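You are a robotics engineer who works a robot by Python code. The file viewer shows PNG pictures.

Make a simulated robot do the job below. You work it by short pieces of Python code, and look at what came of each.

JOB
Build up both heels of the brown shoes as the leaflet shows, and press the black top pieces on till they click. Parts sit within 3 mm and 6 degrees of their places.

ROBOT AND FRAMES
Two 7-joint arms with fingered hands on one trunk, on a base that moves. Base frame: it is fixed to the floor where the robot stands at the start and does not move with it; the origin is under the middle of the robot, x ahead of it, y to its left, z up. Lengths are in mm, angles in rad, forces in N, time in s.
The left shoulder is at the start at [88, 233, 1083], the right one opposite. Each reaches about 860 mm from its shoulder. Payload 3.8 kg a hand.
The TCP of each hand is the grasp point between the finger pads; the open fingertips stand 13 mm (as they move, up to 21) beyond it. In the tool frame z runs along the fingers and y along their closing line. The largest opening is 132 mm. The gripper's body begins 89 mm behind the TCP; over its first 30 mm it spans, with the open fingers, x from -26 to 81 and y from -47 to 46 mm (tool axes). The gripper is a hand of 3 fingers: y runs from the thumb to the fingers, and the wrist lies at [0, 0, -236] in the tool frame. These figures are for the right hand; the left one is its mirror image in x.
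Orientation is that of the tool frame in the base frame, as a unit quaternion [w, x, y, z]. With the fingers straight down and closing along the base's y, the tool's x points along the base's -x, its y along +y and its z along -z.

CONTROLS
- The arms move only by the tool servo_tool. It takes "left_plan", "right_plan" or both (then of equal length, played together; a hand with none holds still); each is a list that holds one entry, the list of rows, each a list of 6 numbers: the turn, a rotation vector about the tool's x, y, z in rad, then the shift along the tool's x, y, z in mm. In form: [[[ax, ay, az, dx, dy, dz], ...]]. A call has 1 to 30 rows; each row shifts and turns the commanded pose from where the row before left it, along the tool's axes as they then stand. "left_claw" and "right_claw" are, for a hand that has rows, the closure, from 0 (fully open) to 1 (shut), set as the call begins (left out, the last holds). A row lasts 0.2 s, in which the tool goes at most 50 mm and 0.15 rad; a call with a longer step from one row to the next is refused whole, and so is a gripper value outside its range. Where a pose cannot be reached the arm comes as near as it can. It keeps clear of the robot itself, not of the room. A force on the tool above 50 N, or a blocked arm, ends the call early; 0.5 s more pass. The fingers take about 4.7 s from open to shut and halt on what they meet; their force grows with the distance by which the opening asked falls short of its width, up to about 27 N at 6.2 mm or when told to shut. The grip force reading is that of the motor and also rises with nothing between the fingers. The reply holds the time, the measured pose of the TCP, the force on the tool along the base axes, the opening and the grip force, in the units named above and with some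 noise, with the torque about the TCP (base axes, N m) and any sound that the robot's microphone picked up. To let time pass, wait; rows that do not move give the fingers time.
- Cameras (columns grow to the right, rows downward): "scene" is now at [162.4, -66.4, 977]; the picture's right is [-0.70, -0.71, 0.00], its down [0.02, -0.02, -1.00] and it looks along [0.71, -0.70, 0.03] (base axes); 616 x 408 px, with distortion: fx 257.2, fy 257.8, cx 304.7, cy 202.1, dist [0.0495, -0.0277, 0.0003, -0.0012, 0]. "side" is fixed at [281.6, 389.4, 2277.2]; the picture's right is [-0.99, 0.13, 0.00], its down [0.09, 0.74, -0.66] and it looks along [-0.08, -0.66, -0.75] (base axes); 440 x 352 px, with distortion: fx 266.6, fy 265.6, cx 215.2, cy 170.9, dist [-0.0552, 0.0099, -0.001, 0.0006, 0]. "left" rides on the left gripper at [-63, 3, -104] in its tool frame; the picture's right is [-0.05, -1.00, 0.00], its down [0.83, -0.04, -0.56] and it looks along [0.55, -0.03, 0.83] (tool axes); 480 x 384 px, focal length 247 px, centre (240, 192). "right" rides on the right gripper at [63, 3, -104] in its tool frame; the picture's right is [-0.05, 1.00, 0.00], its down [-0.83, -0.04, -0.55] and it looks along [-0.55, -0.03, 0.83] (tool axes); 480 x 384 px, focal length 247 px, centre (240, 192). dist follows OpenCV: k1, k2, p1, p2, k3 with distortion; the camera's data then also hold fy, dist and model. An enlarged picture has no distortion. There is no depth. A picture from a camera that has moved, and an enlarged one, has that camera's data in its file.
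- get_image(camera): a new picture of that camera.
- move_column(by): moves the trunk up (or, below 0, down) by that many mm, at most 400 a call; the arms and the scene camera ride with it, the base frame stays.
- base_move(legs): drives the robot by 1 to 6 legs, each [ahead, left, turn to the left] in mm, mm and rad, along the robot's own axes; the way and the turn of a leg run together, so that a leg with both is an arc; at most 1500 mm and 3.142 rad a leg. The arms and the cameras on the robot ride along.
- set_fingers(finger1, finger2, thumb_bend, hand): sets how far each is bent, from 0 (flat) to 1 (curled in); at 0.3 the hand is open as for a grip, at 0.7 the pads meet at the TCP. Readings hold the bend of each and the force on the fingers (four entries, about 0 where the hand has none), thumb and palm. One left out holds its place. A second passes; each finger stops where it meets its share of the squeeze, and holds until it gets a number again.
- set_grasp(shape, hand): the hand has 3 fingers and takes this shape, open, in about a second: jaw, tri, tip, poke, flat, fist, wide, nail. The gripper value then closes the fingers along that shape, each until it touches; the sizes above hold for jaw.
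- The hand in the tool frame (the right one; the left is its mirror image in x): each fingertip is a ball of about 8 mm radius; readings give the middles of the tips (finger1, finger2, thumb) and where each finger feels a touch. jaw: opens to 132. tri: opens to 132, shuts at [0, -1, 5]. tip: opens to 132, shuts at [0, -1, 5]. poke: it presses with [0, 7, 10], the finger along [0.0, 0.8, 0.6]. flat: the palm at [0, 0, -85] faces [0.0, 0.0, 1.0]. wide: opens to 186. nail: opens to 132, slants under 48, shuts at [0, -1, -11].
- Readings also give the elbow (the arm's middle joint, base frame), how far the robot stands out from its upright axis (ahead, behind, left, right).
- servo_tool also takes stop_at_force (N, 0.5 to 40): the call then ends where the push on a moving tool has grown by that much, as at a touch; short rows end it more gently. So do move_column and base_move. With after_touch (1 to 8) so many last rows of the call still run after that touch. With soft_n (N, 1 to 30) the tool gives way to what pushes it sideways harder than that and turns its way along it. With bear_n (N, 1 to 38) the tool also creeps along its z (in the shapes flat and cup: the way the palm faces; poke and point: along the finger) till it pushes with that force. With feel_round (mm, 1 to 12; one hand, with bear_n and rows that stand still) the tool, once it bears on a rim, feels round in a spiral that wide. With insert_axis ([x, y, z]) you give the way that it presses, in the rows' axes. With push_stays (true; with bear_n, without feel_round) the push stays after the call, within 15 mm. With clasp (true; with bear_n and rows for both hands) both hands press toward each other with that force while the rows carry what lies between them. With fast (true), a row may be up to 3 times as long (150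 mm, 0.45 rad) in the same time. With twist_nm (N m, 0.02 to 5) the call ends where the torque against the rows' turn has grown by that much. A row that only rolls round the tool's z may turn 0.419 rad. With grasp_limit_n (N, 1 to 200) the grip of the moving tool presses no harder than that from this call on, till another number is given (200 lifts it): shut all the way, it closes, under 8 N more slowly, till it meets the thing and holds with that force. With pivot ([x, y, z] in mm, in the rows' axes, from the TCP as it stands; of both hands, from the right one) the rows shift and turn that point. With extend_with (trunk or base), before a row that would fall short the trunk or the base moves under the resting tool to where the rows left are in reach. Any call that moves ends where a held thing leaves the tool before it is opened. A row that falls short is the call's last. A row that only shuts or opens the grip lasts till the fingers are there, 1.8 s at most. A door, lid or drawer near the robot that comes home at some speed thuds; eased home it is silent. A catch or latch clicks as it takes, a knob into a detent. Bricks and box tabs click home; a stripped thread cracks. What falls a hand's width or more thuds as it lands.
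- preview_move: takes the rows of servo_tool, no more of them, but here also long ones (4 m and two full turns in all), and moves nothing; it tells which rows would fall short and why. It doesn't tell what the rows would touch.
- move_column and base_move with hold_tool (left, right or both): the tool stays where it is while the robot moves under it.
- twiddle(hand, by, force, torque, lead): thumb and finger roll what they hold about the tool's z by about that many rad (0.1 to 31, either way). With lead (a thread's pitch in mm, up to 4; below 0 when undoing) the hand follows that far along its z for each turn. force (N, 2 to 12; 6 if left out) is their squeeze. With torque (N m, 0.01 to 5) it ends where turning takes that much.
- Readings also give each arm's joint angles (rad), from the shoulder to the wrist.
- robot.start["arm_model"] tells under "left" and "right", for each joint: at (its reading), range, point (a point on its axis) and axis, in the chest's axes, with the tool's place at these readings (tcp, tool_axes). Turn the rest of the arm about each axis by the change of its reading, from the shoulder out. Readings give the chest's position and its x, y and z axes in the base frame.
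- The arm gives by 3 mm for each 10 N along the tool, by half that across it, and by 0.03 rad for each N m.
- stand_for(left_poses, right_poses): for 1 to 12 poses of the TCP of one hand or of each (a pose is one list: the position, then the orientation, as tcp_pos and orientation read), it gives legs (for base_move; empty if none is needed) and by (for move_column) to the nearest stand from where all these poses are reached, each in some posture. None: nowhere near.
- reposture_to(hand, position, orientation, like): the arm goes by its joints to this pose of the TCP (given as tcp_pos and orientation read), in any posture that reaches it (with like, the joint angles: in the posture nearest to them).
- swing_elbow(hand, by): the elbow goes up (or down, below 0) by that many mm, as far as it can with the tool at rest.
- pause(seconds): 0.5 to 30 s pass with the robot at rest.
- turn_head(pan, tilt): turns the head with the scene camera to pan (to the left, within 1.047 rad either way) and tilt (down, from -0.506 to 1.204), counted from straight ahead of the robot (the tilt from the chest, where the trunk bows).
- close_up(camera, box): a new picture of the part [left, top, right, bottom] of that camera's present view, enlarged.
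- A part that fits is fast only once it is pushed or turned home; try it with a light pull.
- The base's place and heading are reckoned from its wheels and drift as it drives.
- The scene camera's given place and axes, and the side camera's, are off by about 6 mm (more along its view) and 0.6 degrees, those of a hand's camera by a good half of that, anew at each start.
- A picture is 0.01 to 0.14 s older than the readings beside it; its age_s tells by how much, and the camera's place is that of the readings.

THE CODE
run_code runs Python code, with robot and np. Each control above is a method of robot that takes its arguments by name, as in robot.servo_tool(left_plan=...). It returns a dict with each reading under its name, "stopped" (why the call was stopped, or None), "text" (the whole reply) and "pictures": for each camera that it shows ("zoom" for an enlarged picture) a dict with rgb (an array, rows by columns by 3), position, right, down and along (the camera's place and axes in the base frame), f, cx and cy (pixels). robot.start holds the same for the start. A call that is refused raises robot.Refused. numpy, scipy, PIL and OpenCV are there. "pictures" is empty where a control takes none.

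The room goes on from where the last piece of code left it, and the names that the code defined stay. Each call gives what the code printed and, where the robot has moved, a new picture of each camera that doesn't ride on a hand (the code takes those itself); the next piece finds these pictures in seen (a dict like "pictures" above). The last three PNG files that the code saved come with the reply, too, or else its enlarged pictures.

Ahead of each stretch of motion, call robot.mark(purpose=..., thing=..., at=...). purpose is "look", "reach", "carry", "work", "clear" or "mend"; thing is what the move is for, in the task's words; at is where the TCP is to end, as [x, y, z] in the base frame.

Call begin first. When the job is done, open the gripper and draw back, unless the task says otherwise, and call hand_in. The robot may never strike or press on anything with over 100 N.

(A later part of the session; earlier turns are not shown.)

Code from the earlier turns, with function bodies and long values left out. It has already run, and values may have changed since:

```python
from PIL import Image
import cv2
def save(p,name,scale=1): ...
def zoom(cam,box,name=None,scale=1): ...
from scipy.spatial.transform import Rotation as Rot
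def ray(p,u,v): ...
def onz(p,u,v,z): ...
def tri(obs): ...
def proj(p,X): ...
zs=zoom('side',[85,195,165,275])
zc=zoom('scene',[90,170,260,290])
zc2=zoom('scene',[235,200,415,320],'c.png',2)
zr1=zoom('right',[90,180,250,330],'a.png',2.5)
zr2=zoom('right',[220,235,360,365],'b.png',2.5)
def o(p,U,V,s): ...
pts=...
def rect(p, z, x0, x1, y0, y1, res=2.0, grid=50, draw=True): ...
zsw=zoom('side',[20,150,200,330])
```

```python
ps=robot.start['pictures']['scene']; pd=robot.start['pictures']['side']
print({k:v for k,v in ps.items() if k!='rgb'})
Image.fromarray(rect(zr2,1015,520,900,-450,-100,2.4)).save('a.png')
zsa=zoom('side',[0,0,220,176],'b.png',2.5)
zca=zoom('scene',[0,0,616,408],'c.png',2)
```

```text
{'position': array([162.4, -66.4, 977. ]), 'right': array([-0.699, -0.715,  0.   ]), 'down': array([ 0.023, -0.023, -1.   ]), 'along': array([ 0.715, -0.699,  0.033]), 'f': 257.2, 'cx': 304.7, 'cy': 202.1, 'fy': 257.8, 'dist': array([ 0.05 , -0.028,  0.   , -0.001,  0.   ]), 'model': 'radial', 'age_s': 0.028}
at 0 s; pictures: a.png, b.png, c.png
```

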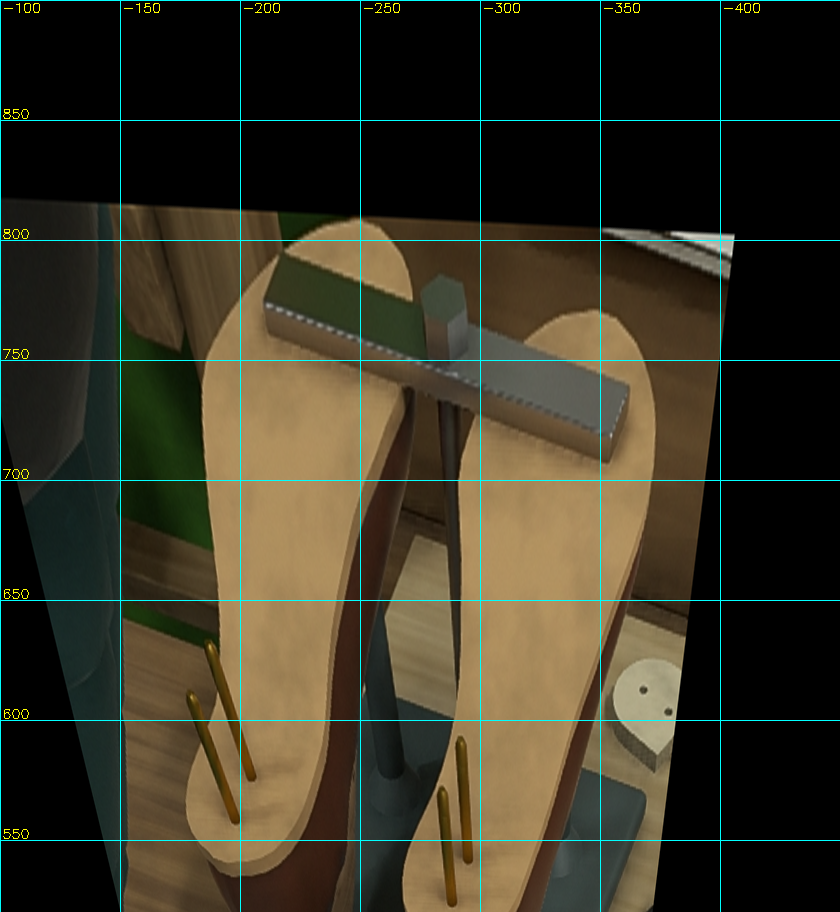

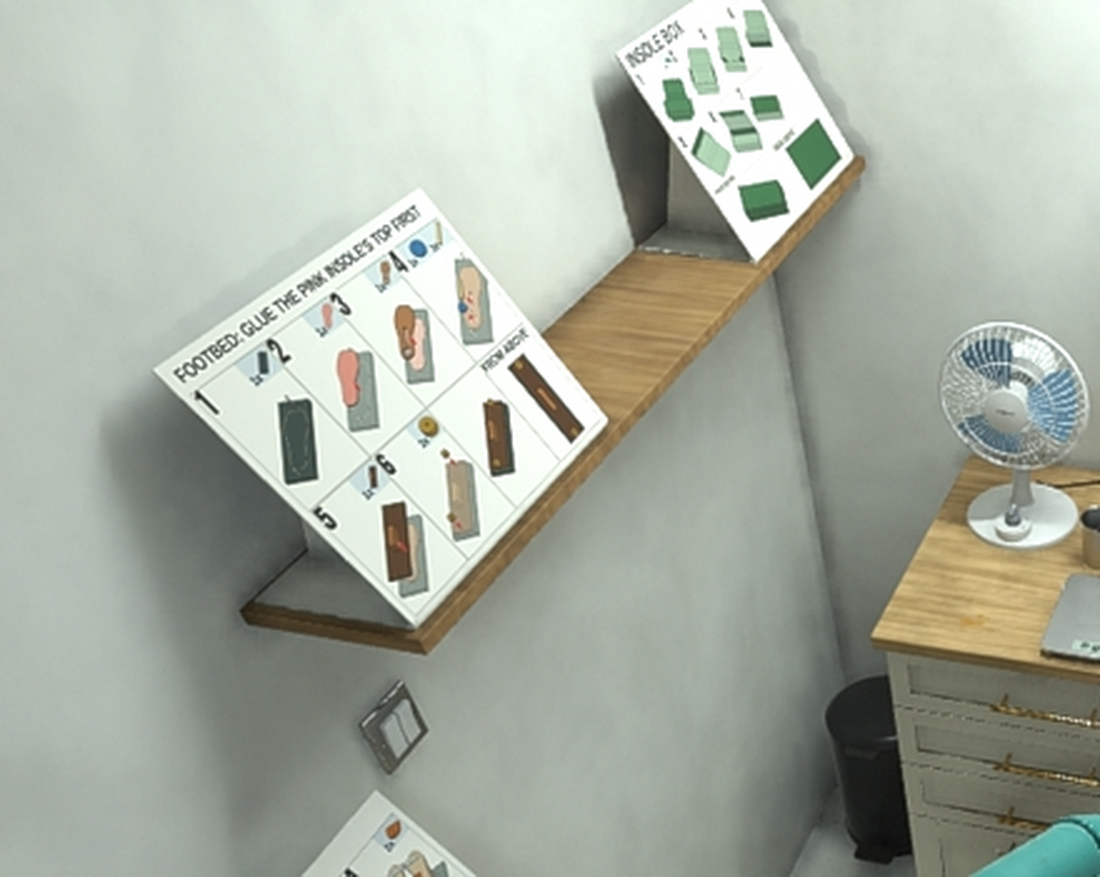

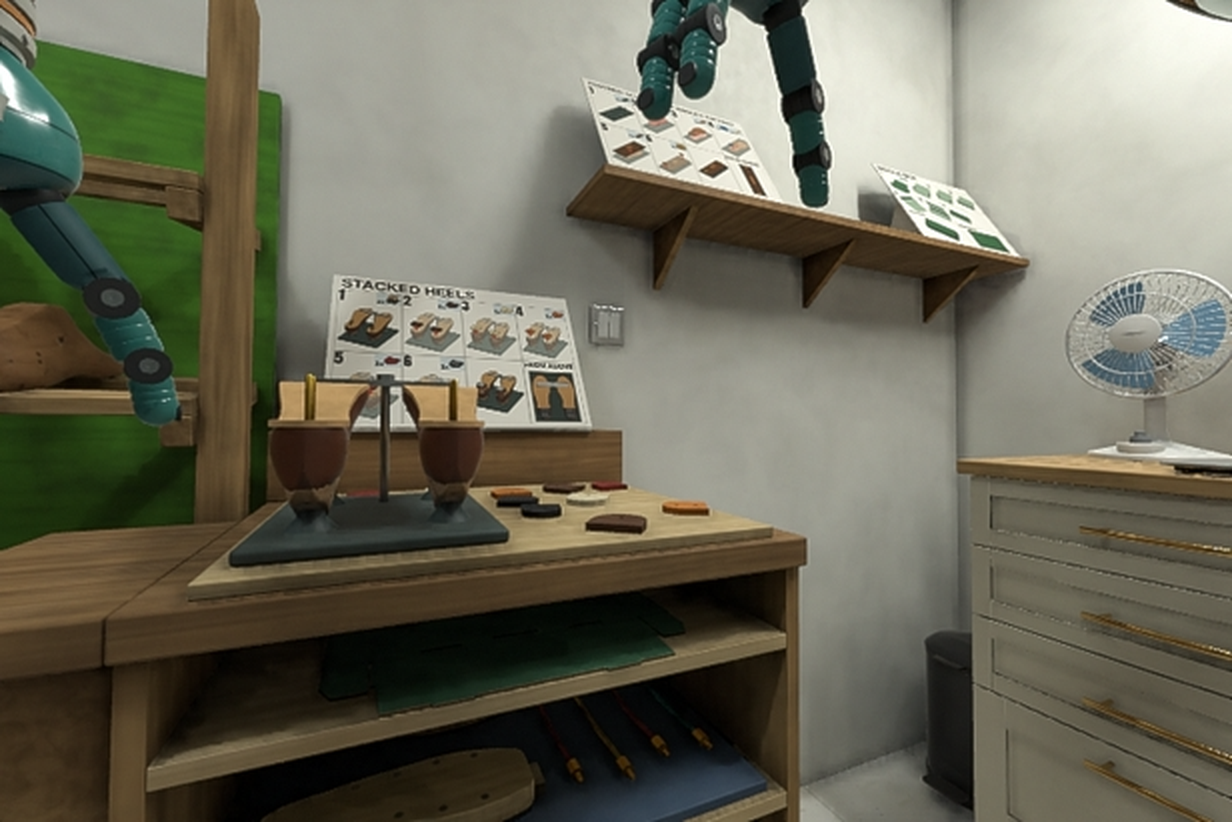

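```python
TH=np.radians(-20.5); U=np.array([np.cos(TH),np.sin(TH),0]); V=np.array([-np.sin(TH),np.cos(TH),0])
def uvz(X): X=np.array(X,float); return np.array([X@U,X@V,X[2]])
def xyz(u,v,z): return u*U+v*V+np.array([0,0,z])
ob={
'shelf_front_left':[o(zsa,425,643,2.5),o(zca,607,164,2)],
'shelf_back_left':[o(zsa,240,610,2.5),o(zca,567,208,2)],
'leaf_TR':[o(zsw,375,40,2.5),o(zca,566,299,2)],
'leaf_BR':[o(zsw,556,195,2.5),o(zca,592,428,2)],
'back_TR':[o(zsw,573,160,2.5),o(zca,622,431,2)],
'bench_FR':[o(zsw,887,266,2.5),o(zca,806,537,2)],
'board_FR':[o(zsw,871,279,2.5),o(zca,772,527,2)],
'board_BR':[o(zsw,598,224,2.5),o(zca,617,483,2)],
}
for k,v in ob.items():
    X,e=tri(v); print(k,X,uvz(X),np.round(e,1))
print('leaf BL',uvz(onz(zsw,365/2.5,491/2.5,965)))
print('post foot',uvz(onz(zsw,462/2.5,625/2.5,858)), uvz(onz(zca,247/2,522/2,860)),uvz(onz(zca,195/2,525/2,860)))
print('side table',uvz(onz(zsw,665/2.5,845/2.5,858)),uvz(onz(zsw,392/2.5,768/2.5,858)))
for n,P in dict(toeL=(808,-252,1015),toeR=(770,-350,1015),redB=(858,-309,882),creamB=(831,-408,882),orangeB=(758,-466,882),brownB=(746,-552,882),redA=(724,-623,882),creamA=(643,-508,882),brownA=(512,-431,882),orangeA=(520,-552,882),blackA=(617,-420,882),blackB=(692,-432,882),heelR=(581,-288,979),heelL=(621,-183,979),lefttcp=(507,-7,987),rtcp=(303,-319,1132)).items(): print(n,uvz(P))
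zoom('scene',[290,0,470,120],'a.png',2); zoom('side',[160,160,340,340],'b.png',2.5);zoom('scene',[0,0,200,230],'c.png',2)
```

```text
shelf_front_left [ 811.181 -706.611 1453.141] [1007.271 -377.781 1453.141] [4.2 4.2]
shelf_back_left [1013.769 -782.431 1456.994] [1223.582 -377.852 1456.994] [3.8 3.8]
leaf_TR [ 953.388 -729.097 1231.877] [1148.347 -349.041 1231.877] [3.9 3.9]
leaf_BR [ 818.238 -679.589  968.043] [1004.418 -349.999  968.043] [1.3 1.3]
back_TR [ 805.798 -743.381  961.974] [1015.106 -414.107  961.974] [1.9 1.9]
bench_FR [ 394.441 -587.53   857.551] [ 575.219 -412.187  857.551] [2.4 2.4]
board_FR [ 416.933 -560.816  868.665] [ 586.931 -379.288  868.665] [1. 1.]
board_BR [ 790.166 -706.447  868.767] [ 987.53  -384.987  868.767] [7.2 7.2]
leaf BL [1010.671   71.768  965.   ]
post foot [885.127 153.443 858.   ] [894.131 137.45  860.   ] [897.24  187.881 860.   ]
side table [571.868 299.072 858.   ] [877.85  299.596 858.   ]
toeL [ 845.083   46.926 1015.   ]
toeR [ 843.81   -58.176 1015.   ]
redB [911.879  11.046 882.   ]
creamB [921.259 -91.14  882.   ]
orangeB [ 873.194 -171.032  882.   ]
brownB [ 892.072 -255.788  882.   ]
redA [ 896.33  -329.997  882.   ]
creamA [ 780.186 -250.646  882.   ]
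brownA [ 630.516 -224.4    882.   ]
orangeA [ 680.384 -334.935  882.   ]
blackA [ 725.014 -177.324  882.   ]
blackB [ 799.467 -162.299  882.   ]
heelR [645.066 -66.291 979.   ]
heelL [645.761  46.068 979.   ]
lefttcp [477.344 170.998 987.   ]
rtcp [ 395.528 -192.686 1132.   ]
at 0 s; pictures: a.png, b.png, c.png
```

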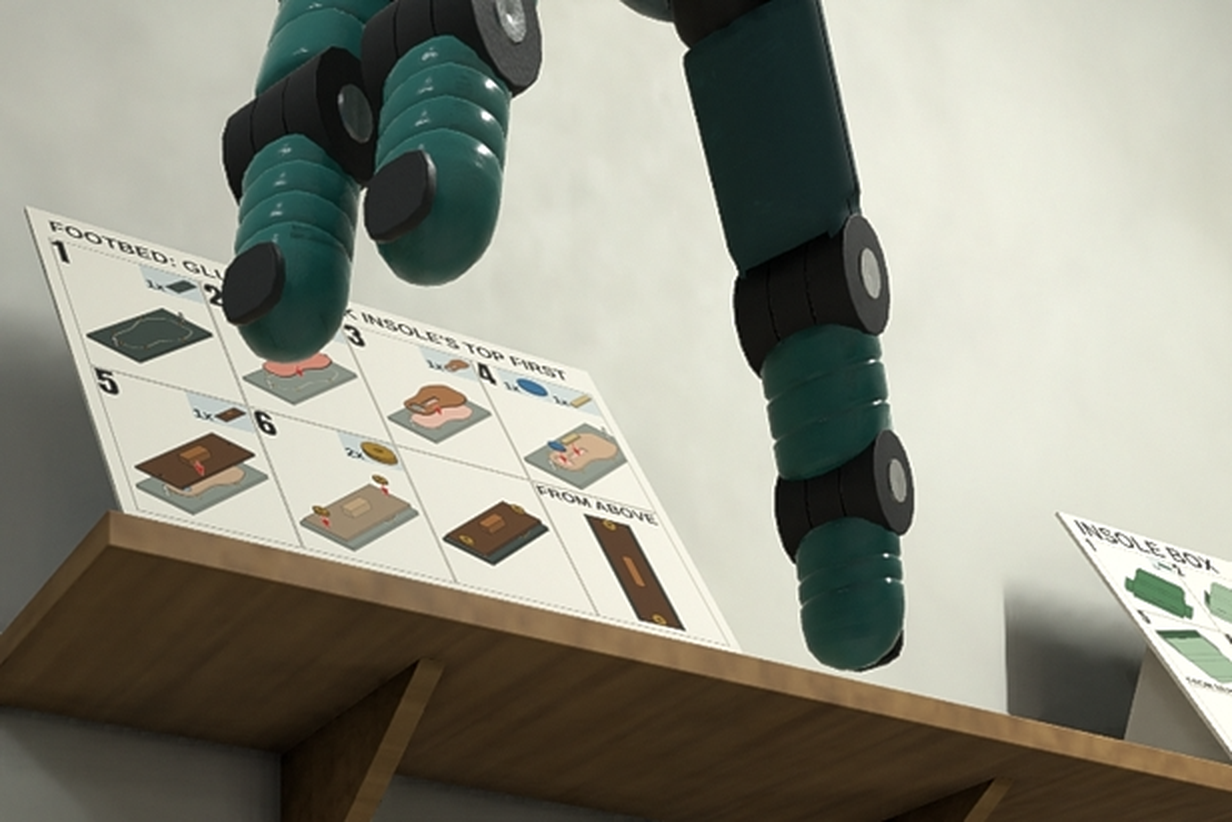

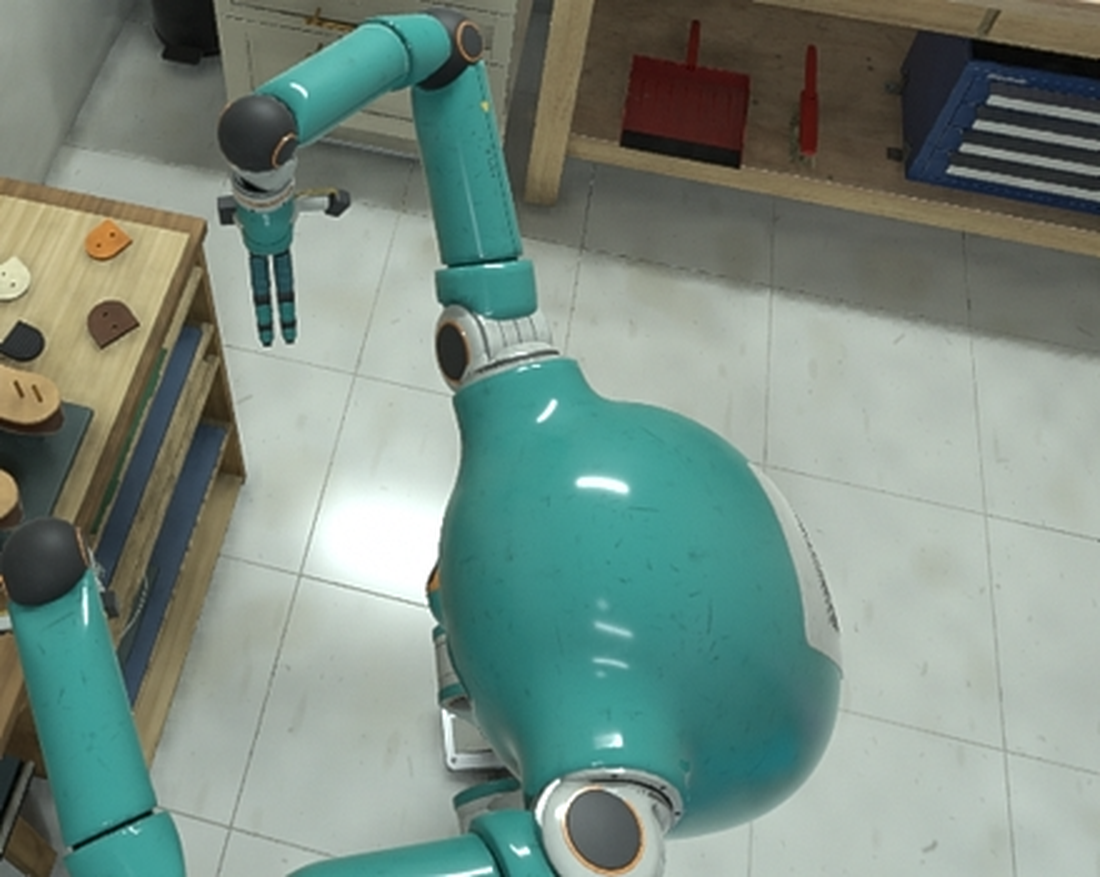

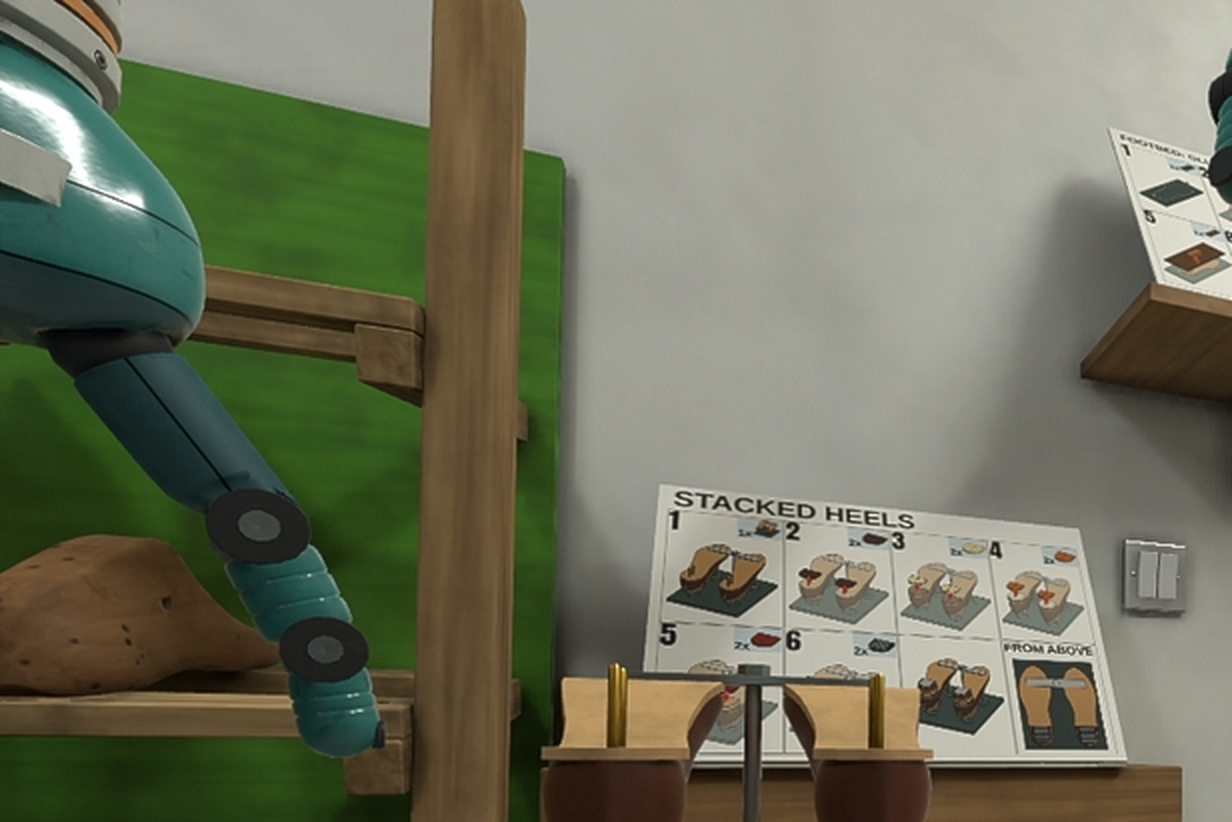

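```python
from scipy.optimize import least_squares
AM=robot.start['arm_model']
def fk(hand,q,cpos,caxes):
    m=AM[hand]; R=np.eye(3); t=np.zeros(3); P=[]
    for i in range(7):
        a=np.array(m['axis'][i]); a=a/np.linalg.norm(a); p=np.array(m['point'][i])
        P.append(R@p+t)
        Ri=Rot.from_rotvec(a*(q[i]-m['at'][i])).as_matrix()
        t=R@(p-Ri@p)+t; R=R@Ri
    C=np.array(caxes).T
    tcp=C@(R@np.array(m['tcp'])+t)+cpos
    Rt=C@R@np.array(m['tool_axes']).T
    return tcp,Rt,[C@p+cpos for p in P]
S=robot.start
cp=np.array(S['chest position']); ca=S['chest axes']
print(fk('right',S['right_joint angles'],cp,ca)[:2], fk('left',S['left_joint angles'],cp,ca)[0])
def Rdown(psi_deg):
    a=np.radians(psi_deg); x=np.array([np.cos(a),np.sin(a),0]); z=np.array([0,0,-1.]); return np.stack([x,np.cross(z,x),z],1)
def q_of(R): q=Rot.from_matrix(R).as_quat(); return [q[3],q[0],q[1],q[2]]
def R_of(q): return Rot.from_quat([q[1],q[2],q[3],q[0]]).as_matrix()
def ik(hand,P,R,q0,cpos,ez=None,free7=True):
    rg=np.array(AM[hand]['range']).copy()
    if free7: rg[6]=[-9,9]
    def f(q):
        t,Rt,Ps=fk(hand,q,cpos,ca)
        e=[(t-P),200*Rot.from_matrix(Rt@R.T).as_rotvec(),0.5*(q-q0)]
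        if ez is not None: e.append([0.02*(Ps[3][2]-ez)])
        return np.concatenate(e)
    s=least_squares(f,np.clip(q0,rg[:,0]+.051,rg[:,1]-.051),bounds=(rg[:,0]+.05,rg[:,1]-.05))
    t,Rt,Ps=fk(hand,s.x,cpos,ca)
    return s.x,np.linalg.norm(t-P),Ps[3]
picks=dict(brownA=(510,-428,301),brownB=(740,-555,24),creamA=(647,-513,128),creamB=(826,-414,50),orangeA=(514,-556,39),orangeB=(752,-464,-16),redA=(717,-621,-17),redB=(852,-307,-17),blackA=(620,-422,147),blackB=(694,-430,228))
for b in [(215,-60),(240,-60),(240,-100)]:
    c=cp+np.array([b[0],b[1],0]); print('base',b,uvz([b[0],b[1],0]))
    q0=np.array(S['right_joint angles'])
    qR,e,el=ik('right',np.array([587,-290,1050]),Rdown(159),q0,c); print(' heelR',qR,round(e,1),el)
    qL,e,el=ik('right',np.array([627,-185,1050]),Rdown(159),qR,c); print(' heelL',qL,round(e,1),el)
    for k,(x,y,ps_) in picks.items():
        q=qR.copy()
        for s in np.linspace(0,1,7)[1:]:
            q,e,el=ik('right',np.array([587,-290,1050])*(1-s)+s*np.array([x,y,1050]),Rdown(159*(1-s)+s*ps_),q,c)
        e1=e
        q,e,el=ik('right',np.array([x,y,893]),Rdown(ps_),q,c)
        print(' ',k,q,round(e1,1),round(e,1),el)
print(robot.stand_for(right_poses=[[x,y,893]+q_of(Rdown(p_)) for x,y,p_ in picks.values()]+[[627,-185,1050]+q_of(Rdown(159)),[852,-307,1070]+q_of(Rdown(-17))])['text'])
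```

```text
(array([ 303.028, -318.334, 1133.047]), array([[-1.   ,  0.   ,  0.002],
       [ 0.   ,  1.   ,  0.   ],
       [-0.002,  0.   , -1.   ]])) [506.954  -7.533 988.003]
base (215, -60) [222.397  19.094   0.   ]
 heelR [ 0.36   2.516  0.481  2.024  2.49  -1.378 -0.445] 0.0 [ 359.411 -481.196 1320.203]
 heelL [-0.536  2.516  1.57   1.868  2.161 -1.578 -0.023] 12.6 [ 478.458 -475.735 1243.244]
  brownA [-0.719  1.676  1.292  2.397  1.794 -1.513 -2.898] 0.0 0.0 [ 279.236 -617.881 1139.944]
  brownB [-0.419  2.452  0.323  1.241  2.464 -1.159  1.051] 0.0 0.0 [ 461.348 -507.975 1227.389]
  creamA [ 0.237  2.13   0.027  1.813  2.04  -1.234 -0.357] 0.0 0.0 [ 366.963 -574.014 1215.136]
  creamB [-1.092  2.516  1.57   1.156  1.822 -1.433  1.058] 19.4 11.7 [ 510.602 -498.964 1142.628]
  orangeA [ 1.214  2.428 -1.131  2.171  2.056 -1.081  0.983] 0.0 0.0 [ 243.645 -554.845 1257.344]
  orangeB [-0.472  2.472  0.585  1.388  2.293 -1.174  2.052] 0.0 0.0 [ 471.271 -498.835 1226.361]
  redA [-0.393  2.444  0.109  1.141  2.625 -1.153  1.532] 0.0 0.0 [ 455.167 -514.179 1226.723]
  redB [-1.058  2.516  1.571  1.4    1.796 -1.245  2.477] 43.8 40.0 [ 510.317 -497.24  1149.024]
  blackA [ 0.189  2.22   0.156  2.069  2.046 -1.148 -0.399] 0.0 0.0 [ 375.912 -555.631 1239.19 ]
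  blackB [-0.271  2.345  0.526  1.731  2.143 -1.151 -1.968] 0.0 0.0 [ 431.705 -526.256 1236.085]
base (240, -60) [245.814  27.849   0.   ]
 heelR [ 0.476  2.504  0.417  2.111  2.517 -1.373 -0.42 ] 0.0 [ 364.726 -487.147 1321.355]
 heelL [-0.502  2.516  1.57   1.924  2.195 -1.587  0.033] 8.2 [ 499.793 -474.774 1248.594]
  brownA [ 0.89   2.516 -0.687  2.463  2.191 -0.941 -3.282] 0.0 9.7 [ 298.254 -518.804 1301.585]
  brownB [-0.252  2.451  0.131  1.385  2.498 -1.089  1.047] 0.0 0.0 [ 468.696 -508.568 1246.435]
  creamA [ 0.599  2.14  -0.335  1.929  2.027 -1.216 -0.341] 0.0 0.0 [ 369.529 -577.666 1220.617]
  creamB [-1.088  2.516  1.57   1.177  1.827 -1.49   1.078] 9.5 1.6 [ 535.582 -498.775 1143.323]
  orangeA [ 1.451  2.47  -1.312  2.235  1.973 -1.159  1.   ] 0.0 0.0 [ 235.289 -559.225 1237.907]
  orangeB [-0.298  2.48   0.371  1.527  2.355 -1.091  2.047] 0.0 0.0 [ 479.603 -497.01  1248.286]
  redA [-0.227  2.434 -0.061  1.285  2.629 -1.09   1.532] 0.0 0.0 [ 461.331 -516.548 1244.124]
  redB [-1.049  2.516  1.571  1.431  1.803 -1.297  2.507] 34.8 30.3 [ 535.205 -496.791 1150.71 ]
  blackA [ 0.452  2.108 -0.029  2.177  1.963 -1.24  -0.324] 0.0 0.0 [ 379.623 -577.93  1215.41 ]
  blackB [-0.148  2.287  0.437  1.845  2.1   -1.153 -1.915] 0.0 0.0 [ 436.975 -539.231 1236.424]
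base (240, -100) [259.822  -9.617   0.   ]
 heelR [ 0.285  2.516  0.678  2.086  2.5   -1.38  -0.277] 0.0 [ 394.812 -516.833 1319.661]
 heelL [-0.489  2.516  1.571  1.968  2.202 -1.477  0.074] 23.5 [ 498.226 -514.393 1250.773]
  brownA [-1.012  1.753  1.569  2.463  1.855 -1.447 -2.782] 0.0 8.3 [ 323.169 -650.353 1164.663]
  brownB [-0.222  2.462  0.187  1.488  2.436 -1.07   1.183] 0.0 0.0 [ 467.637 -544.114 1252.5  ]
  creamA [ 0.336  1.892  0.164  1.992  1.838 -1.463 -0.112] 0.0 0.0 [ 379.165 -644.048 1153.663]
  creamB [-1.069  2.516  1.57   1.295  1.821 -1.445  1.197] 14.1 7.2 [ 535.43  -537.776 1147.024]
  orangeA [ 1.411  2.465 -1.221  2.348  1.969 -1.138  1.139] 0.0 0.0 [ 240.705 -597.185 1243.732]
  orangeB [-0.333  2.491  0.489  1.584  2.294 -1.1    2.182] 0.0 0.0 [ 485.64  -532.27  1246.923]
  redA [-0.145  2.434 -0.031  1.426  2.533 -1.06   1.684] 0.0 0.0 [ 453.224 -554.668 1253.724]
  redB [-1.037  2.516  1.571  1.517  1.794 -1.233  2.595] 43.2 40.3 [ 535.034 -536.202 1152.935]
  blackA [ 0.118  2.17   0.331  2.2    1.982 -1.196 -0.205] 0.0 0.0 [ 402.621 -602.681 1227.336]
  blackB [-0.279  2.312  0.631  1.882  2.064 -1.171 -1.785] 0.0 0.0 [ 451.939 -572.258 1232.46 ]
legs: [[300.0, 0.0, 0.0]]
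by: 0.0
at 0 s; pictures: scene, side
```

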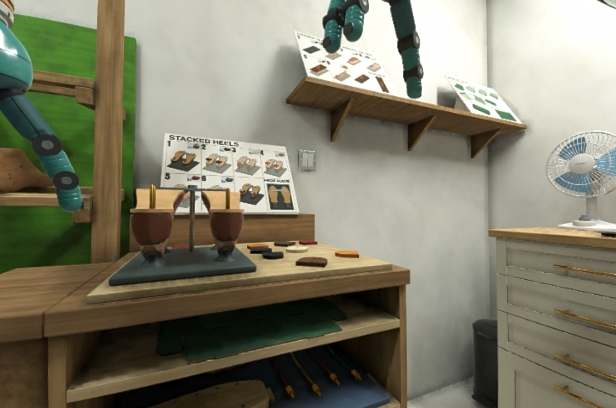

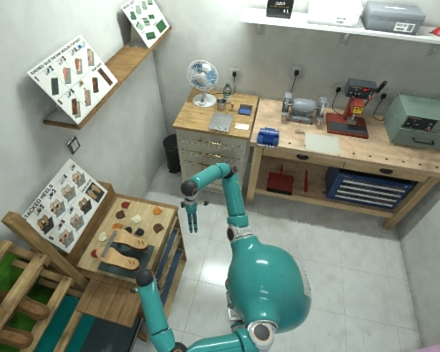

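```python
for b in [(215,-60),(240,-60),(240,-20),(215,0)]:
    c=cp+np.array([b[0],b[1],0]); print('base',b,uvz([b[0],b[1],0]))
    q0=np.array([2.2,1.3,-1.3,1.9,1.8,-1.6,-0.4])
    qR,e,el=ik('right',np.array([587,-290,1050]),Rdown(159),q0,c); print(' heelR',qR,round(e,1),el)
    qL,e,el=ik('right',np.array([627,-185,1050]),Rdown(159),qR,c); print(' heelL',qL,round(e,1),el)
    for k,(x,y,ps_) in list(picks.items())+[('brownA-',(510,-428,-59))]:
        q=qR.copy()
        for s in np.linspace(0,1,7)[1:]:
            q,e,el=ik('right',np.array([587,-290,1050])*(1-s)+s*np.array([x,y,1070]),Rdown(159*(1-s)+s*ps_),q,c)
        e1=e
        q,e,el=ik('right',np.array([x,y,893]),Rdown(ps_),q,c)
        print(' ',k,q,round(e1,1),round(e,1),el)
for ps_ in (-59,301):
    q=np.array([2.2,1.3,-1.3,1.9,1.8,-1.6,2.5 if ps_<0 else -2.5])
    print(ik('right',np.array([510,-428,893]),Rdown(ps_),q,cp))
```

```text
base (215, -60) [222.397  19.094   0.   ]
 heelR [ 2.351  1.556 -1.246  2.151  2.151 -1.778 -0.01 ] 0.0 [ 458.028 -548.664 1209.221]
 heelL [ 2.395  1.192 -1.298  1.958  2.097 -1.719  0.145] 0.0 [ 537.834 -464.484 1227.811]
  brownA [ 0.818  2.516 -0.604  2.463  2.152 -0.885 -3.215] 0.0 0.3 [ 285.048 -514.8   1305.627]
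  brownB [ 1.999  1.652 -1.61   1.41   1.841 -1.46   1.321] 0.0 0.0 [ 442.763 -576.777 1154.539]
  creamA [ 2.018  1.911 -1.6    1.896  1.808 -1.43  -0.266] 0.0 0.0 [ 363.211 -601.016 1164.251]
  creamB [ 2.052  1.272 -1.572  1.246  1.826 -1.492  1.101] 0.0 0.0 [ 541.218 -504.034 1145.475]
  orangeA [ 1.863  2.358 -1.542  2.182  1.833 -1.372  1.105] 0.0 0.0 [ 221.364 -590.672 1180.646]
  orangeB [ 2.098  1.554 -1.667  1.563  1.839 -1.433  2.272] 0.0 0.0 [ 470.42  -559.086 1162.454]
  redA [ 1.979  1.724 -1.646  1.301  1.867 -1.457  1.847] 0.0 0.0 [ 421.023 -586.455 1154.675]
  redB [ 2.168  1.033 -1.701  1.163  1.911 -1.442  2.411] 0.0 0.0 [ 583.975 -436.512 1157.796]
  blackA [ 2.009  1.858 -1.511  2.161  1.796 -1.428 -0.268] 0.0 0.0 [ 380.018 -596.981 1165.266]
  blackB [ 1.888  1.67  -1.375  1.868  1.781 -1.481 -1.782] 0.0 0.0 [ 436.581 -580.896 1149.962]
  brownA- [ 0.818  2.516 -0.604  2.463  2.152 -0.885  3.068] 0.0 0.3 [ 285.048 -514.8   1305.627]
base (240, -60) [245.814  27.849   0.   ]
 heelR [ 2.373  1.595 -1.229  2.229  2.199 -1.771  0.037] 0.0 [ 471.07  -555.073 1210.289]
 heelL [ 2.416  1.218 -1.287  2.042  2.135 -1.701  0.207] 0.0 [ 555.714 -470.426 1232.146]
  brownA [ 0.89   2.516 -0.687  2.463  2.191 -0.941 -3.282] 0.0 9.7 [ 298.25  -518.805 1301.583]
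  brownB [ 2.005  1.732 -1.618  1.524  1.835 -1.448  1.354] 0.0 0.0 [ 443.949 -586.384 1158.099]
  creamA [ 2.425  1.991 -1.997  1.976  1.763 -1.454 -0.248] 0.0 0.0 [ 364.138 -605.942 1158.55 ]
  creamB [ 2.058  1.352 -1.578  1.392  1.823 -1.474  1.164] 0.0 0.0 [ 547.769 -521.691 1150.671]
  orangeA [ 1.896  2.441 -1.575  2.238  1.822 -1.384  1.08 ] 0.0 0.0 [ 220.015 -583.254 1177.308]
  orangeB [ 2.101  1.627 -1.664  1.676  1.828 -1.428  2.313] 0.0 0.0 [ 474.752 -570.467 1164.309]
  redA [ 1.999  1.807 -1.669  1.414  1.86  -1.444  1.874] 0.0 0.0 [ 420.584 -594.387 1158.781]
  redB [ 2.187  1.11  -1.715  1.322  1.904 -1.415  2.489] 0.0 0.0 [ 595.546 -456.386 1165.872]
  blackA [ 2.026  1.926 -1.528  2.248  1.796 -1.422 -0.249] 0.0 0.0 [ 383.396 -601.201 1166.833]
  blackB [ 1.901  1.739 -1.396  1.967  1.789 -1.461 -1.753] 0.0 0.0 [ 441.418 -588.05  1155.481]
  brownA- [ 0.89   2.516 -0.687  2.463  2.191 -0.941  3.001] 0.0 9.7 [ 298.25  -518.805 1301.583]
base (240, -20) [231.805  65.316   0.   ]
 heelR [ 2.336  1.717 -1.219  2.22   2.182 -1.811 -0.093] 0.0 [ 438.887 -534.874 1199.236]
 heelL [ 2.384  1.339 -1.269  2.079  2.135 -1.733  0.127] 0.0 [ 533.503 -461.975 1222.852]
  brownA [ 1.129  2.516 -0.953  2.463  2.064 -0.988 -3.334] 0.0 0.7 [ 262.281 -492.553 1282.253]
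  brownB [ 1.949  1.737 -1.584  1.403  1.845 -1.46   1.225] 0.0 0.0 [ 442.015 -548.142 1154.267]
  creamA [ 0.718  2.134 -0.501  1.84   2.039 -1.228 -0.471] 0.0 0.0 [ 362.33  -541.413 1216.842]
  creamB [ 2.012  1.394 -1.539  1.329  1.812 -1.494  1.06 ] 0.0 0.0 [ 537.789 -492.452 1145.129]
  orangeA [ 1.902  2.445 -1.615  2.111  1.824 -1.391  0.945] 0.0 0.0 [ 218.715 -543.401 1175.431]
  orangeB [ 2.034  1.666 -1.612  1.598  1.825 -1.446  2.196] 0.0 0.0 [ 463.665 -537.57  1158.961]
  redA [ 1.979  1.786 -1.686  1.257  1.887 -1.45   1.732] 0.0 0.0 [ 426.991 -553.038 1156.134]
  redB [ 2.133  1.179 -1.654  1.307  1.867 -1.449  2.416] 0.0 0.0 [ 584.289 -437.31  1157.108]
  blackA [ 2.013  2.    -1.553  2.18   1.798 -1.422 -0.397] 0.0 0.0 [ 359.643 -564.522 1166.787]
  blackB [ 1.906  1.799 -1.439  1.902  1.8   -1.45  -1.884] 0.0 0.0 [ 423.223 -553.643 1158.474]
  brownA- [ 1.129  2.516 -0.953  2.463  2.064 -0.988  2.95 ] 0.0 0.7 [ 262.281 -492.553 1282.253]
base (215, 0) [201.385  75.295   0.   ]
 heelR [ 2.302  1.723 -1.237  2.132  2.124 -1.829 -0.198] 0.0 [ 413.811 -516.355 1195.467]
 heelL [ 2.351  1.364 -1.276  2.006  2.093 -1.76   0.024] 0.0 [ 505.564 -449.133 1215.797]
  brownA [ 1.869  2.313 -1.47   2.375  1.829 -1.371 -3.217] 0.0 0.0 [ 235.217 -534.035 1181.011]
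  brownB [ 1.922  1.647 -1.56   1.209  1.851 -1.485  1.124] 0.0 0.0 [ 443.662 -518.292 1146.756]
  creamA [ 2.295  1.949 -1.922  1.737  1.801 -1.437 -0.463] 0.0 0.0 [ 351.219 -543.511 1162.272]
  creamB [ 1.993  1.32  -1.52   1.135  1.807 -1.521  0.942] 0.0 0.0 [ 530.247 -458.042 1137.336]
  orangeA [ 1.863  2.361 -1.598  1.991  1.845 -1.376  0.902] 0.0 0.0 [ 220.124 -530.841 1179.157]
  orangeB [ 2.009  1.601 -1.596  1.435  1.833 -1.463  2.099] 0.0 0.0 [ 457.415 -509.261 1153.847]
  redA [ 1.893  1.675 -1.595  1.034  1.891 -1.488  1.627] 0.0 0.0 [ 434.862 -522.976 1144.621]
  redB [ 2.099  1.125 -1.622  1.13   1.859 -1.484  2.298] 0.0 0.0 [ 570.147 -405.347 1146.929]
  blackA [ 1.994  1.956 -1.552  2.057  1.802 -1.425 -0.478] 0.0 0.0 [ 348.854 -543.03  1165.835]
  blackB [ 1.898  1.75  -1.442  1.766  1.8   -1.463 -1.972] 0.0 0.0 [ 413.096 -529.513 1154.693]
  brownA- [ 1.869  2.313 -1.47   2.375  1.829 -1.371  3.066] 0.0 0.0 [ 235.217 -534.035 1181.012]
(array([ 1.949,  1.658, -1.492,  1.64 ,  1.803, -1.47 ,  3.005]), np.float64(0.0002922386166425065), array([ 225.855, -518.244, 1152.476]))
(array([ 1.916,  1.657, -1.451,  1.64 ,  1.796, -1.48 , -3.276]), np.float64(0.0008959357803862145), array([ 225.863, -518.886, 1149.912]))
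at 0 s; pictures: none, as the robot has not moved
```

```python
zb=zoom('side',[160,160,340,340])
for z in (950,1100,1250): print(onz(zb,441/2.5,540/2.5,z), onz(zb,428/2.5,585/2.5,z))
print('handcam outer',tri([o(zb,350,202,2.5)]*1+[({'position':[0,-315,1245],'along':[1,0,0],'right':[0,1,0],'down':[0,0,-1],'f':1,'cx':0,'cy':0},0,0)]))
def ony(p,u,v,y):
    o_,d=ray(p,u,v); return o_+d*(y-o_[1])/d[1]
for n,(a,b) in dict(camouter=(350,202),camlow=(336,218),camtop=(340,189),box=(218,208),boxlow=(222,224),wl=(218,137),wr=(298,135),tip=(267,346)).items(): print(n,ony(zb,a/2.5,b/2.5,-317)-S['right_tcp_pos'])
ca0=np.array(S['chest axes'])
def evalbase(u,v,h):
    global ca
    B=xyz(u,v,0); Rz=Rot.from_euler('z',h,degrees=True).as_matrix()
    c=B+Rz@(cp+[2.9,0,0]); ca=(Rz@ca0.T).T
    print('base',(u,v,h),B,'shoulder',uvz(B+Rz@[88,-233,1083]))
    q0=np.array([2.2,1.3,-1.3,1.9,1.8,-1.6,-0.4])
    qR,e,el=ik('right',np.array([587,-290,1050]),Rdown(159),q0,c); print(' heelR',qR,round(e,1),el)
    qL,e,el=ik('right',np.array([627,-185,1050]),Rdown(159),qR,c); print(' heelL',qL,round(e,1),el)
    for k,(x,y,ps_) in list(picks.items()):
        q=qR.copy()
        for s in np.linspace(0,1,7)[1:]:
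            q,e,el=ik('right',np.array([587,-290,1050])*(1-s)+s*np.array([x,y,1070]),Rdown(159*(1-s)+s*ps_),q,c)
        e1=e
        q,e,el=ik('right',np.array([x,y,893]),Rdown(ps_),q,c)
        print(' ',k,q,round(e1,1),round(e,1),el)
evalbase(280,0,-20.5); evalbase(260,-20,-12); evalbase(240,-50,-5)
```

```text
[156.236 -88.402 950.   ] [176.778 -44.691 950.   ]
[ 170.404  -34.401 1100.   ] [ 188.625    4.37  1100.   ]
[ 184.573   19.6   1250.   ] [ 200.472   53.431 1250.   ]
handcam outer (array([ 221.309, -318.022, 1247.088]), [3.6732239315757, 3.6732239315757527])
camouter [-81.448   1.6   122.428]
camlow [-66.896   1.6    97.18 ]
camtop [-72.105   1.6   146.15 ]
box [ 47.097   1.6   135.75 ]
boxlow [ 45.862   1.6   107.834]
wl [ 36.396   1.6   246.412]
wr [-35.702   1.6   237.584]
tip [  18.597    1.6   -145.402]
base (280, 0, -20.5) [262.268 -98.058   0.   ] shoulder [ 368. -233. 1083.]
 heelR [ 2.439  1.041 -1.256  2.014  2.14  -1.673  0.005] 0.0 [ 459.44  -556.645 1240.311]
 heelL [ 2.511  0.697 -1.3    1.753  2.107 -1.634  0.082] 0.0 [ 519.559 -462.119 1252.405]
  brownA [ 1.665  1.516 -0.932  2.461  1.785 -1.591 -2.669] 0.0 0.0 [ 328.185 -665.093 1117.106]
  brownB [ 2.181  1.156 -1.709  1.363  1.894 -1.416  1.412] 0.0 0.0 [ 447.208 -603.737 1166.113]
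  creamA [ 2.052  1.394 -1.48   1.865  1.783 -1.466 -0.113] 0.0 0.0 [ 378.987 -643.526 1154.442]
  creamB [ 2.21   0.727 -1.666  1.055  1.922 -1.454  1.096] 0.0 0.0 [ 541.572 -503.243 1153.87 ]
  orangeA [ 2.202  1.843 -1.699  2.231  1.79  -1.411  1.343] 0.0 0.0 [ 236.185 -658.881 1170.469]
  orangeB [ 2.32   1.015 -1.856  1.459  1.987 -1.313  2.302] 0.0 0.0 [ 478.584 -566.574 1193.732]
  redA [ 2.186  1.252 -1.777  1.304  1.923 -1.405  1.958] 0.0 0.0 [ 420.51  -620.011 1168.415]
  redB [ 2.273  0.447 -1.72   0.851  2.011 -1.452  2.336] 2.0 0.0 [ 574.978 -417.257 1152.13 ]
  blackA [ 2.072  1.299 -1.429  2.084  1.775 -1.463 -0.121] 0.0 0.0 [ 407.337 -630.795 1155.33 ]
  blackB [ 1.947  1.115 -1.257  1.771  1.695 -1.595 -1.667] 0.0 0.0 [ 454.937 -609.409 1118.348]
base (260, -20, -12) [ 236.531 -109.787    0.   ] shoulder [ 381.473 -237.433 1083.   ]
 heelR [ 2.423  1.156 -1.269  2.045  2.142 -1.69   0.066] 0.0 [ 476.37  -563.207 1235.274]
 heelL [ 2.481  0.808 -1.318  1.778  2.096 -1.653  0.139] 0.0 [ 535.355 -467.061 1247.209]
  brownA [ 1.089  1.317 -0.215  2.463  1.752 -1.957 -2.553] 0.0 1.8 [ 369.75  -664.219 1013.017]
  brownB [ 2.147  1.331 -1.696  1.44   1.869 -1.424  1.463] 0.0 0.0 [ 449.861 -618.576 1164.418]
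  creamA [ 2.037  1.557 -1.503  1.923  1.79  -1.452 -0.076] 0.0 0.0 [ 384.309 -653.168 1158.419]
  creamB [ 2.177  0.9   -1.658  1.144  1.897 -1.455  1.157] 0.0 0.0 [ 547.569 -520.34  1154.477]
  orangeA [ 2.198  2.014 -1.712  2.283  1.778 -1.437  1.376] 0.0 0.0 [ 238.871 -668.356 1163.045]
  orangeB [ 2.278  1.185 -1.826  1.527  1.935 -1.341  2.364] 0.0 0.0 [ 484.034 -583.599 1186.905]
  redA [ 2.151  1.434 -1.755  1.386  1.889 -1.417  2.011] 0.0 0.0 [ 420.538 -635.266 1165.938]
  redB [ 2.28   0.613 -1.81   0.947  2.06  -1.406  2.385] 0.0 0.0 [ 582.035 -430.731 1164.391]
  blackA [ 2.056  1.449 -1.445  2.133  1.781 -1.452 -0.079] 0.0 0.0 [ 416.558 -639.378 1158.585]
  blackB [ 1.92   1.276 -1.27   1.827  1.718 -1.569 -1.625] 0.0 0.0 [ 462.522 -619.385 1125.679]
base (240, -50, -5) [ 207.291 -130.883    0.   ] shoulder [ 387.066 -251.009 1083.   ]
 heelR [ 2.41   1.216 -1.283  2.035  2.13  -1.705  0.115] 0.0 [ 489.779 -567.436 1230.977]
 heelL [ 2.456  0.868 -1.333  1.752  2.077 -1.674  0.17 ] 0.0 [ 544.145 -468.918 1241.465]
  brownA [ 0.991  1.351 -0.115  2.463  1.765 -1.957 -2.488] 0.0 3.0 [ 387.415 -673.434 1013.155]
  brownB [ 2.124  1.44  -1.691  1.473  1.858 -1.429  1.508] 0.0 0.0 [ 452.887 -631.613 1163.224]
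  creamA [ 2.034  1.656 -1.527  1.948  1.795 -1.442 -0.032] 0.0 0.0 [ 390.984 -664.494 1161.036]
  creamB [ 2.149  1.    -1.649  1.157  1.882 -1.463  1.193] 0.0 0.0 [ 551.335 -530.144 1152.412]
  orangeA [ 1.877  2.115 -1.423  2.317  1.819 -1.393  1.42 ] 0.0 0.0 [ 245.637 -679.919 1174.953]
  orangeB [ 2.247  1.288 -1.804  1.545  1.908 -1.362  2.411] 0.0 0.0 [ 488.923 -596.303 1181.384]
  redA [ 2.129  1.552 -1.746  1.43   1.873 -1.423  2.06 ] 0.0 0.0 [ 421.433 -649.799 1164.589]
  redB [ 2.243  0.705 -1.788  0.94   2.025 -1.426  2.416] 0.0 0.0 [ 585.237 -438.683 1159.596]
  blackA [ 2.05   1.534 -1.463  2.145  1.785 -1.444 -0.034] 0.0 0.0 [ 426.703 -648.168 1160.671]
  blackB [ 1.911  1.372 -1.293  1.839  1.734 -1.547 -1.588] 0.0 0.0 [ 469.674 -627.832 1131.664]
at 0 s; pictures: 026_zoom.png
```

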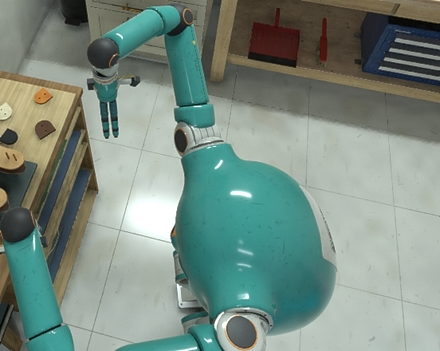

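```python
from scipy.spatial.transform import Slerp
last=dict(robot.start)
def upd(r,show=True,hand='right'):
    global last
    last.update({k:v for k,v in r.items()})
    if show:
        R=R_of(last[hand+'_orientation']); psi=np.degrees(np.arctan2(R[1,0],R[0,0]))
        print('t',last['clock'],'stop:',r.get('stopped'),'| tcp',np.array(last[hand+'_tcp_pos']),'psi %.2f'%psi,'z-axis',R[:,2],'F',last[hand+'_force'],'M',last[hand+'_moment'],'w',last[hand+'_grip_width'],'gf',last[hand+'_gripper_force'])
        extra=[l for l in r['text'].split('\n') if not l.startswith(('left_','right_','clock','trunk','robot x','stands out','chest','head pan'))]
        if extra: print('   ',extra)
    return r
def pose(hand='right'): return np.array(last[hand+'_tcp_pos'],float),R_of(last[hand+'_orientation'])
def rows_from(P0,R0,poses):
    rows=[]
    for P,R in poses:
        rows.append([float(x) for x in np.concatenate([Rot.from_matrix(R0.T@R).as_rotvec(),R0.T@(P-P0)])]); P0,R0=P,R
    return rows
def chaikin(pts,rad):
    out=[pts[0]]
    for i in range(1,len(pts)-1):
        a,b,c=pts[i-1],pts[i],pts[i+1]
        la=np.linalg.norm(b-a); lc=np.linalg.norm(c-b)
        ra=min(rad,la*(1 if i==1 else .5)*0.999); rc=min(rad,lc*(1 if i==len(pts)-2 else .5)*0.999)
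        p0=b+(a-b)*ra/la; p2=b+(c-b)*rc/lc
        for t in np.linspace(0,1,15): out.append((1-t)**2*p0+2*t*(1-t)*b+t*t*p2)
    out.append(pts[-1]); return np.array(out)
def plan(P0,R0,via,R1,dpsi=None,rot=(0,1),rad=40,vmax=42,wmax=0.14):
    """smooth path through via points; rotation runs over the fraction rot of the way; dpsi forces the way round (deg, about +z)"""
    pts=chaikin([np.array(P0,float)]+[np.array(v,float) for v in via],rad)
    d=np.r_[0,np.cumsum(np.linalg.norm(np.diff(pts,axis=0),axis=1))]; L=max(d[-1],1e-6)
    s=np.linspace(0,1,600); Pp=np.stack([np.interp(s*L,d,pts[:,k]) for k in range(3)],1)
    f=np.clip((s-rot[0])/(rot[1]-rot[0]),0,1)
    y0=np.arctan2(R0[1,0],R0[0,0]); y1=np.arctan2(R1[1,0],R1[0,0]); dy=(y1-y0+np.pi)%(2*np.pi)-np.pi
    if dpsi is not None: dy+=2*np.pi*np.round((np.radians(dpsi)-dy)/(2*np.pi))
    Rz=lambda a:Rot.from_euler('z',a).as_matrix()
    res=Rot.from_matrix((Rz(dy)@R0).T@R1).as_rotvec()
    ang=abs(dy)+np.linalg.norm(res)
    c=np.r_[0,np.cumsum(np.maximum(np.diff(s)*L/vmax,np.diff(f)*ang/wmax))]
    n=max(2,int(np.ceil(c[-1]+1.0)))
    w=np.ones(n); w[0]=w[-1]=0.5
    tt=np.cumsum(w)/w.sum()*c[-1]; ss=np.interp(tt,c,s)
    out=[]
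    for x in ss:
        ff=np.interp(x,s,f)
        out.append((np.array([np.interp(x,s,Pp[:,k]) for k in range(3)]),Rz(dy*ff)@R0@Rot.from_rotvec(res*ff).as_matrix()))
    return out
P0,R0=pose('left')
rows=rows_from(P0,R0,plan(P0,R0,[[360,300,987]],R0))
pv=robot.preview_move(left_plan=[rows]); print(len(rows),pv['text'], [k for k in pv])
```

```text
10 every row is in reach
left fingertips at the last pose, as now bent (base frame): [[372.0, 373.0, 981.0], [348.0, 373.0, 981.0], [360.0, 224.0, 982.0]] ['stopped', 'text', 'every row is in reach', 'left fingertips at the last pose, as now bent (base frame)', 'pictures']
at 0 s; pictures: scene, side
```

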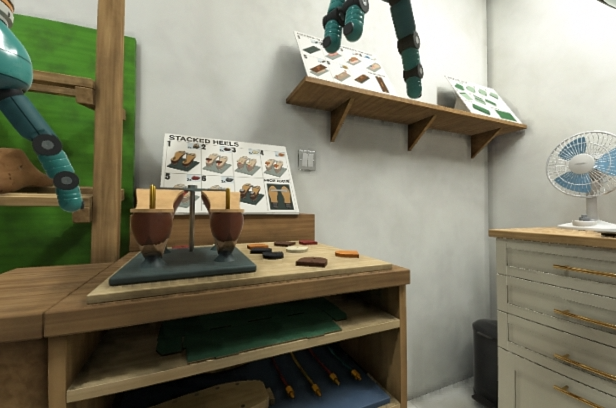

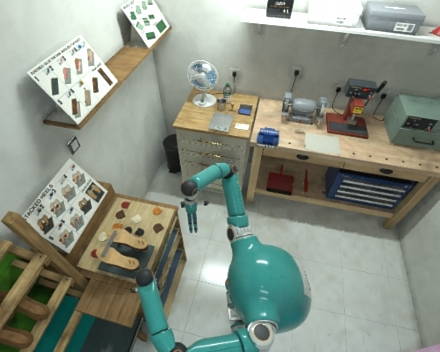

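```python
a=zoom('scene',[238,181,268,207]); b=zoom('scene',[264,182,298,212]); print(a['f'],b['f'])
Image.fromarray(np.hstack([a['rgb'],b['rgb']])).save('a.png')
s0_pegR=zoom('scene',[200,180,260,220]); s0_pegL=zoom('scene',[125,180,185,220]); s0_br=zoom('scene',[285,245,345,285]); s0_bl=zoom('scene',[240,232,300,272])
Image.fromarray(np.vstack([np.hstack([s0_pegL['rgb'],s0_pegR['rgb']]),np.hstack([s0_bl['rgb'],s0_br['rgb']])])).save('b.png')
r0_pegR=zoom('right',[230,255,310,319]); r0_pegL=zoom('right',[290,265,370,329]); r0_br=zoom('right',[150,180,230,244]); r0_bl=zoom('right',[150,230,230,294])
Image.fromarray(np.vstack([np.hstack([r0_pegR['rgb'],r0_pegL['rgb']]),np.hstack([r0_br['rgb'],r0_bl['rgb']])])).save('c.png')
for p in (r0_pegR,r0_pegL,r0_br,r0_bl): print(p['position'],list(p['along']),list(p['right']),p['f'])
r=robot.get_image(camera='right'); print(r.keys(), r['text'])
```

```text
3909.4 3534.0
[ 237.9 -314.3 1235.9] [np.float64(0.5552), np.float64(-0.0284), np.float64(-0.8312)] [np.float64(0.0506), np.float64(0.9987), np.float64(-0.0003)] 1483.5
[ 237.9 -314.3 1235.9] [np.float64(0.5552), np.float64(-0.0284), np.float64(-0.8312)] [np.float64(0.0506), np.float64(0.9987), np.float64(-0.0003)] 1483.5
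[ 237.9 -314.3 1235.9] [np.float64(0.5552), np.float64(-0.0284), np.float64(-0.8312)] [np.float64(0.0506), np.float64(0.9987), np.float64(-0.0003)] 1483.5
[ 237.9 -314.3 1235.9] [np.float64(0.5552), np.float64(-0.0284), np.float64(-0.8312)] [np.float64(0.0506), np.float64(0.9987), np.float64(-0.0003)] 1483.5
dict_keys(['stopped', 'text', 'taken', 'pictures']) taken
at 0 s; pictures: a.png, b.png, c.png
```

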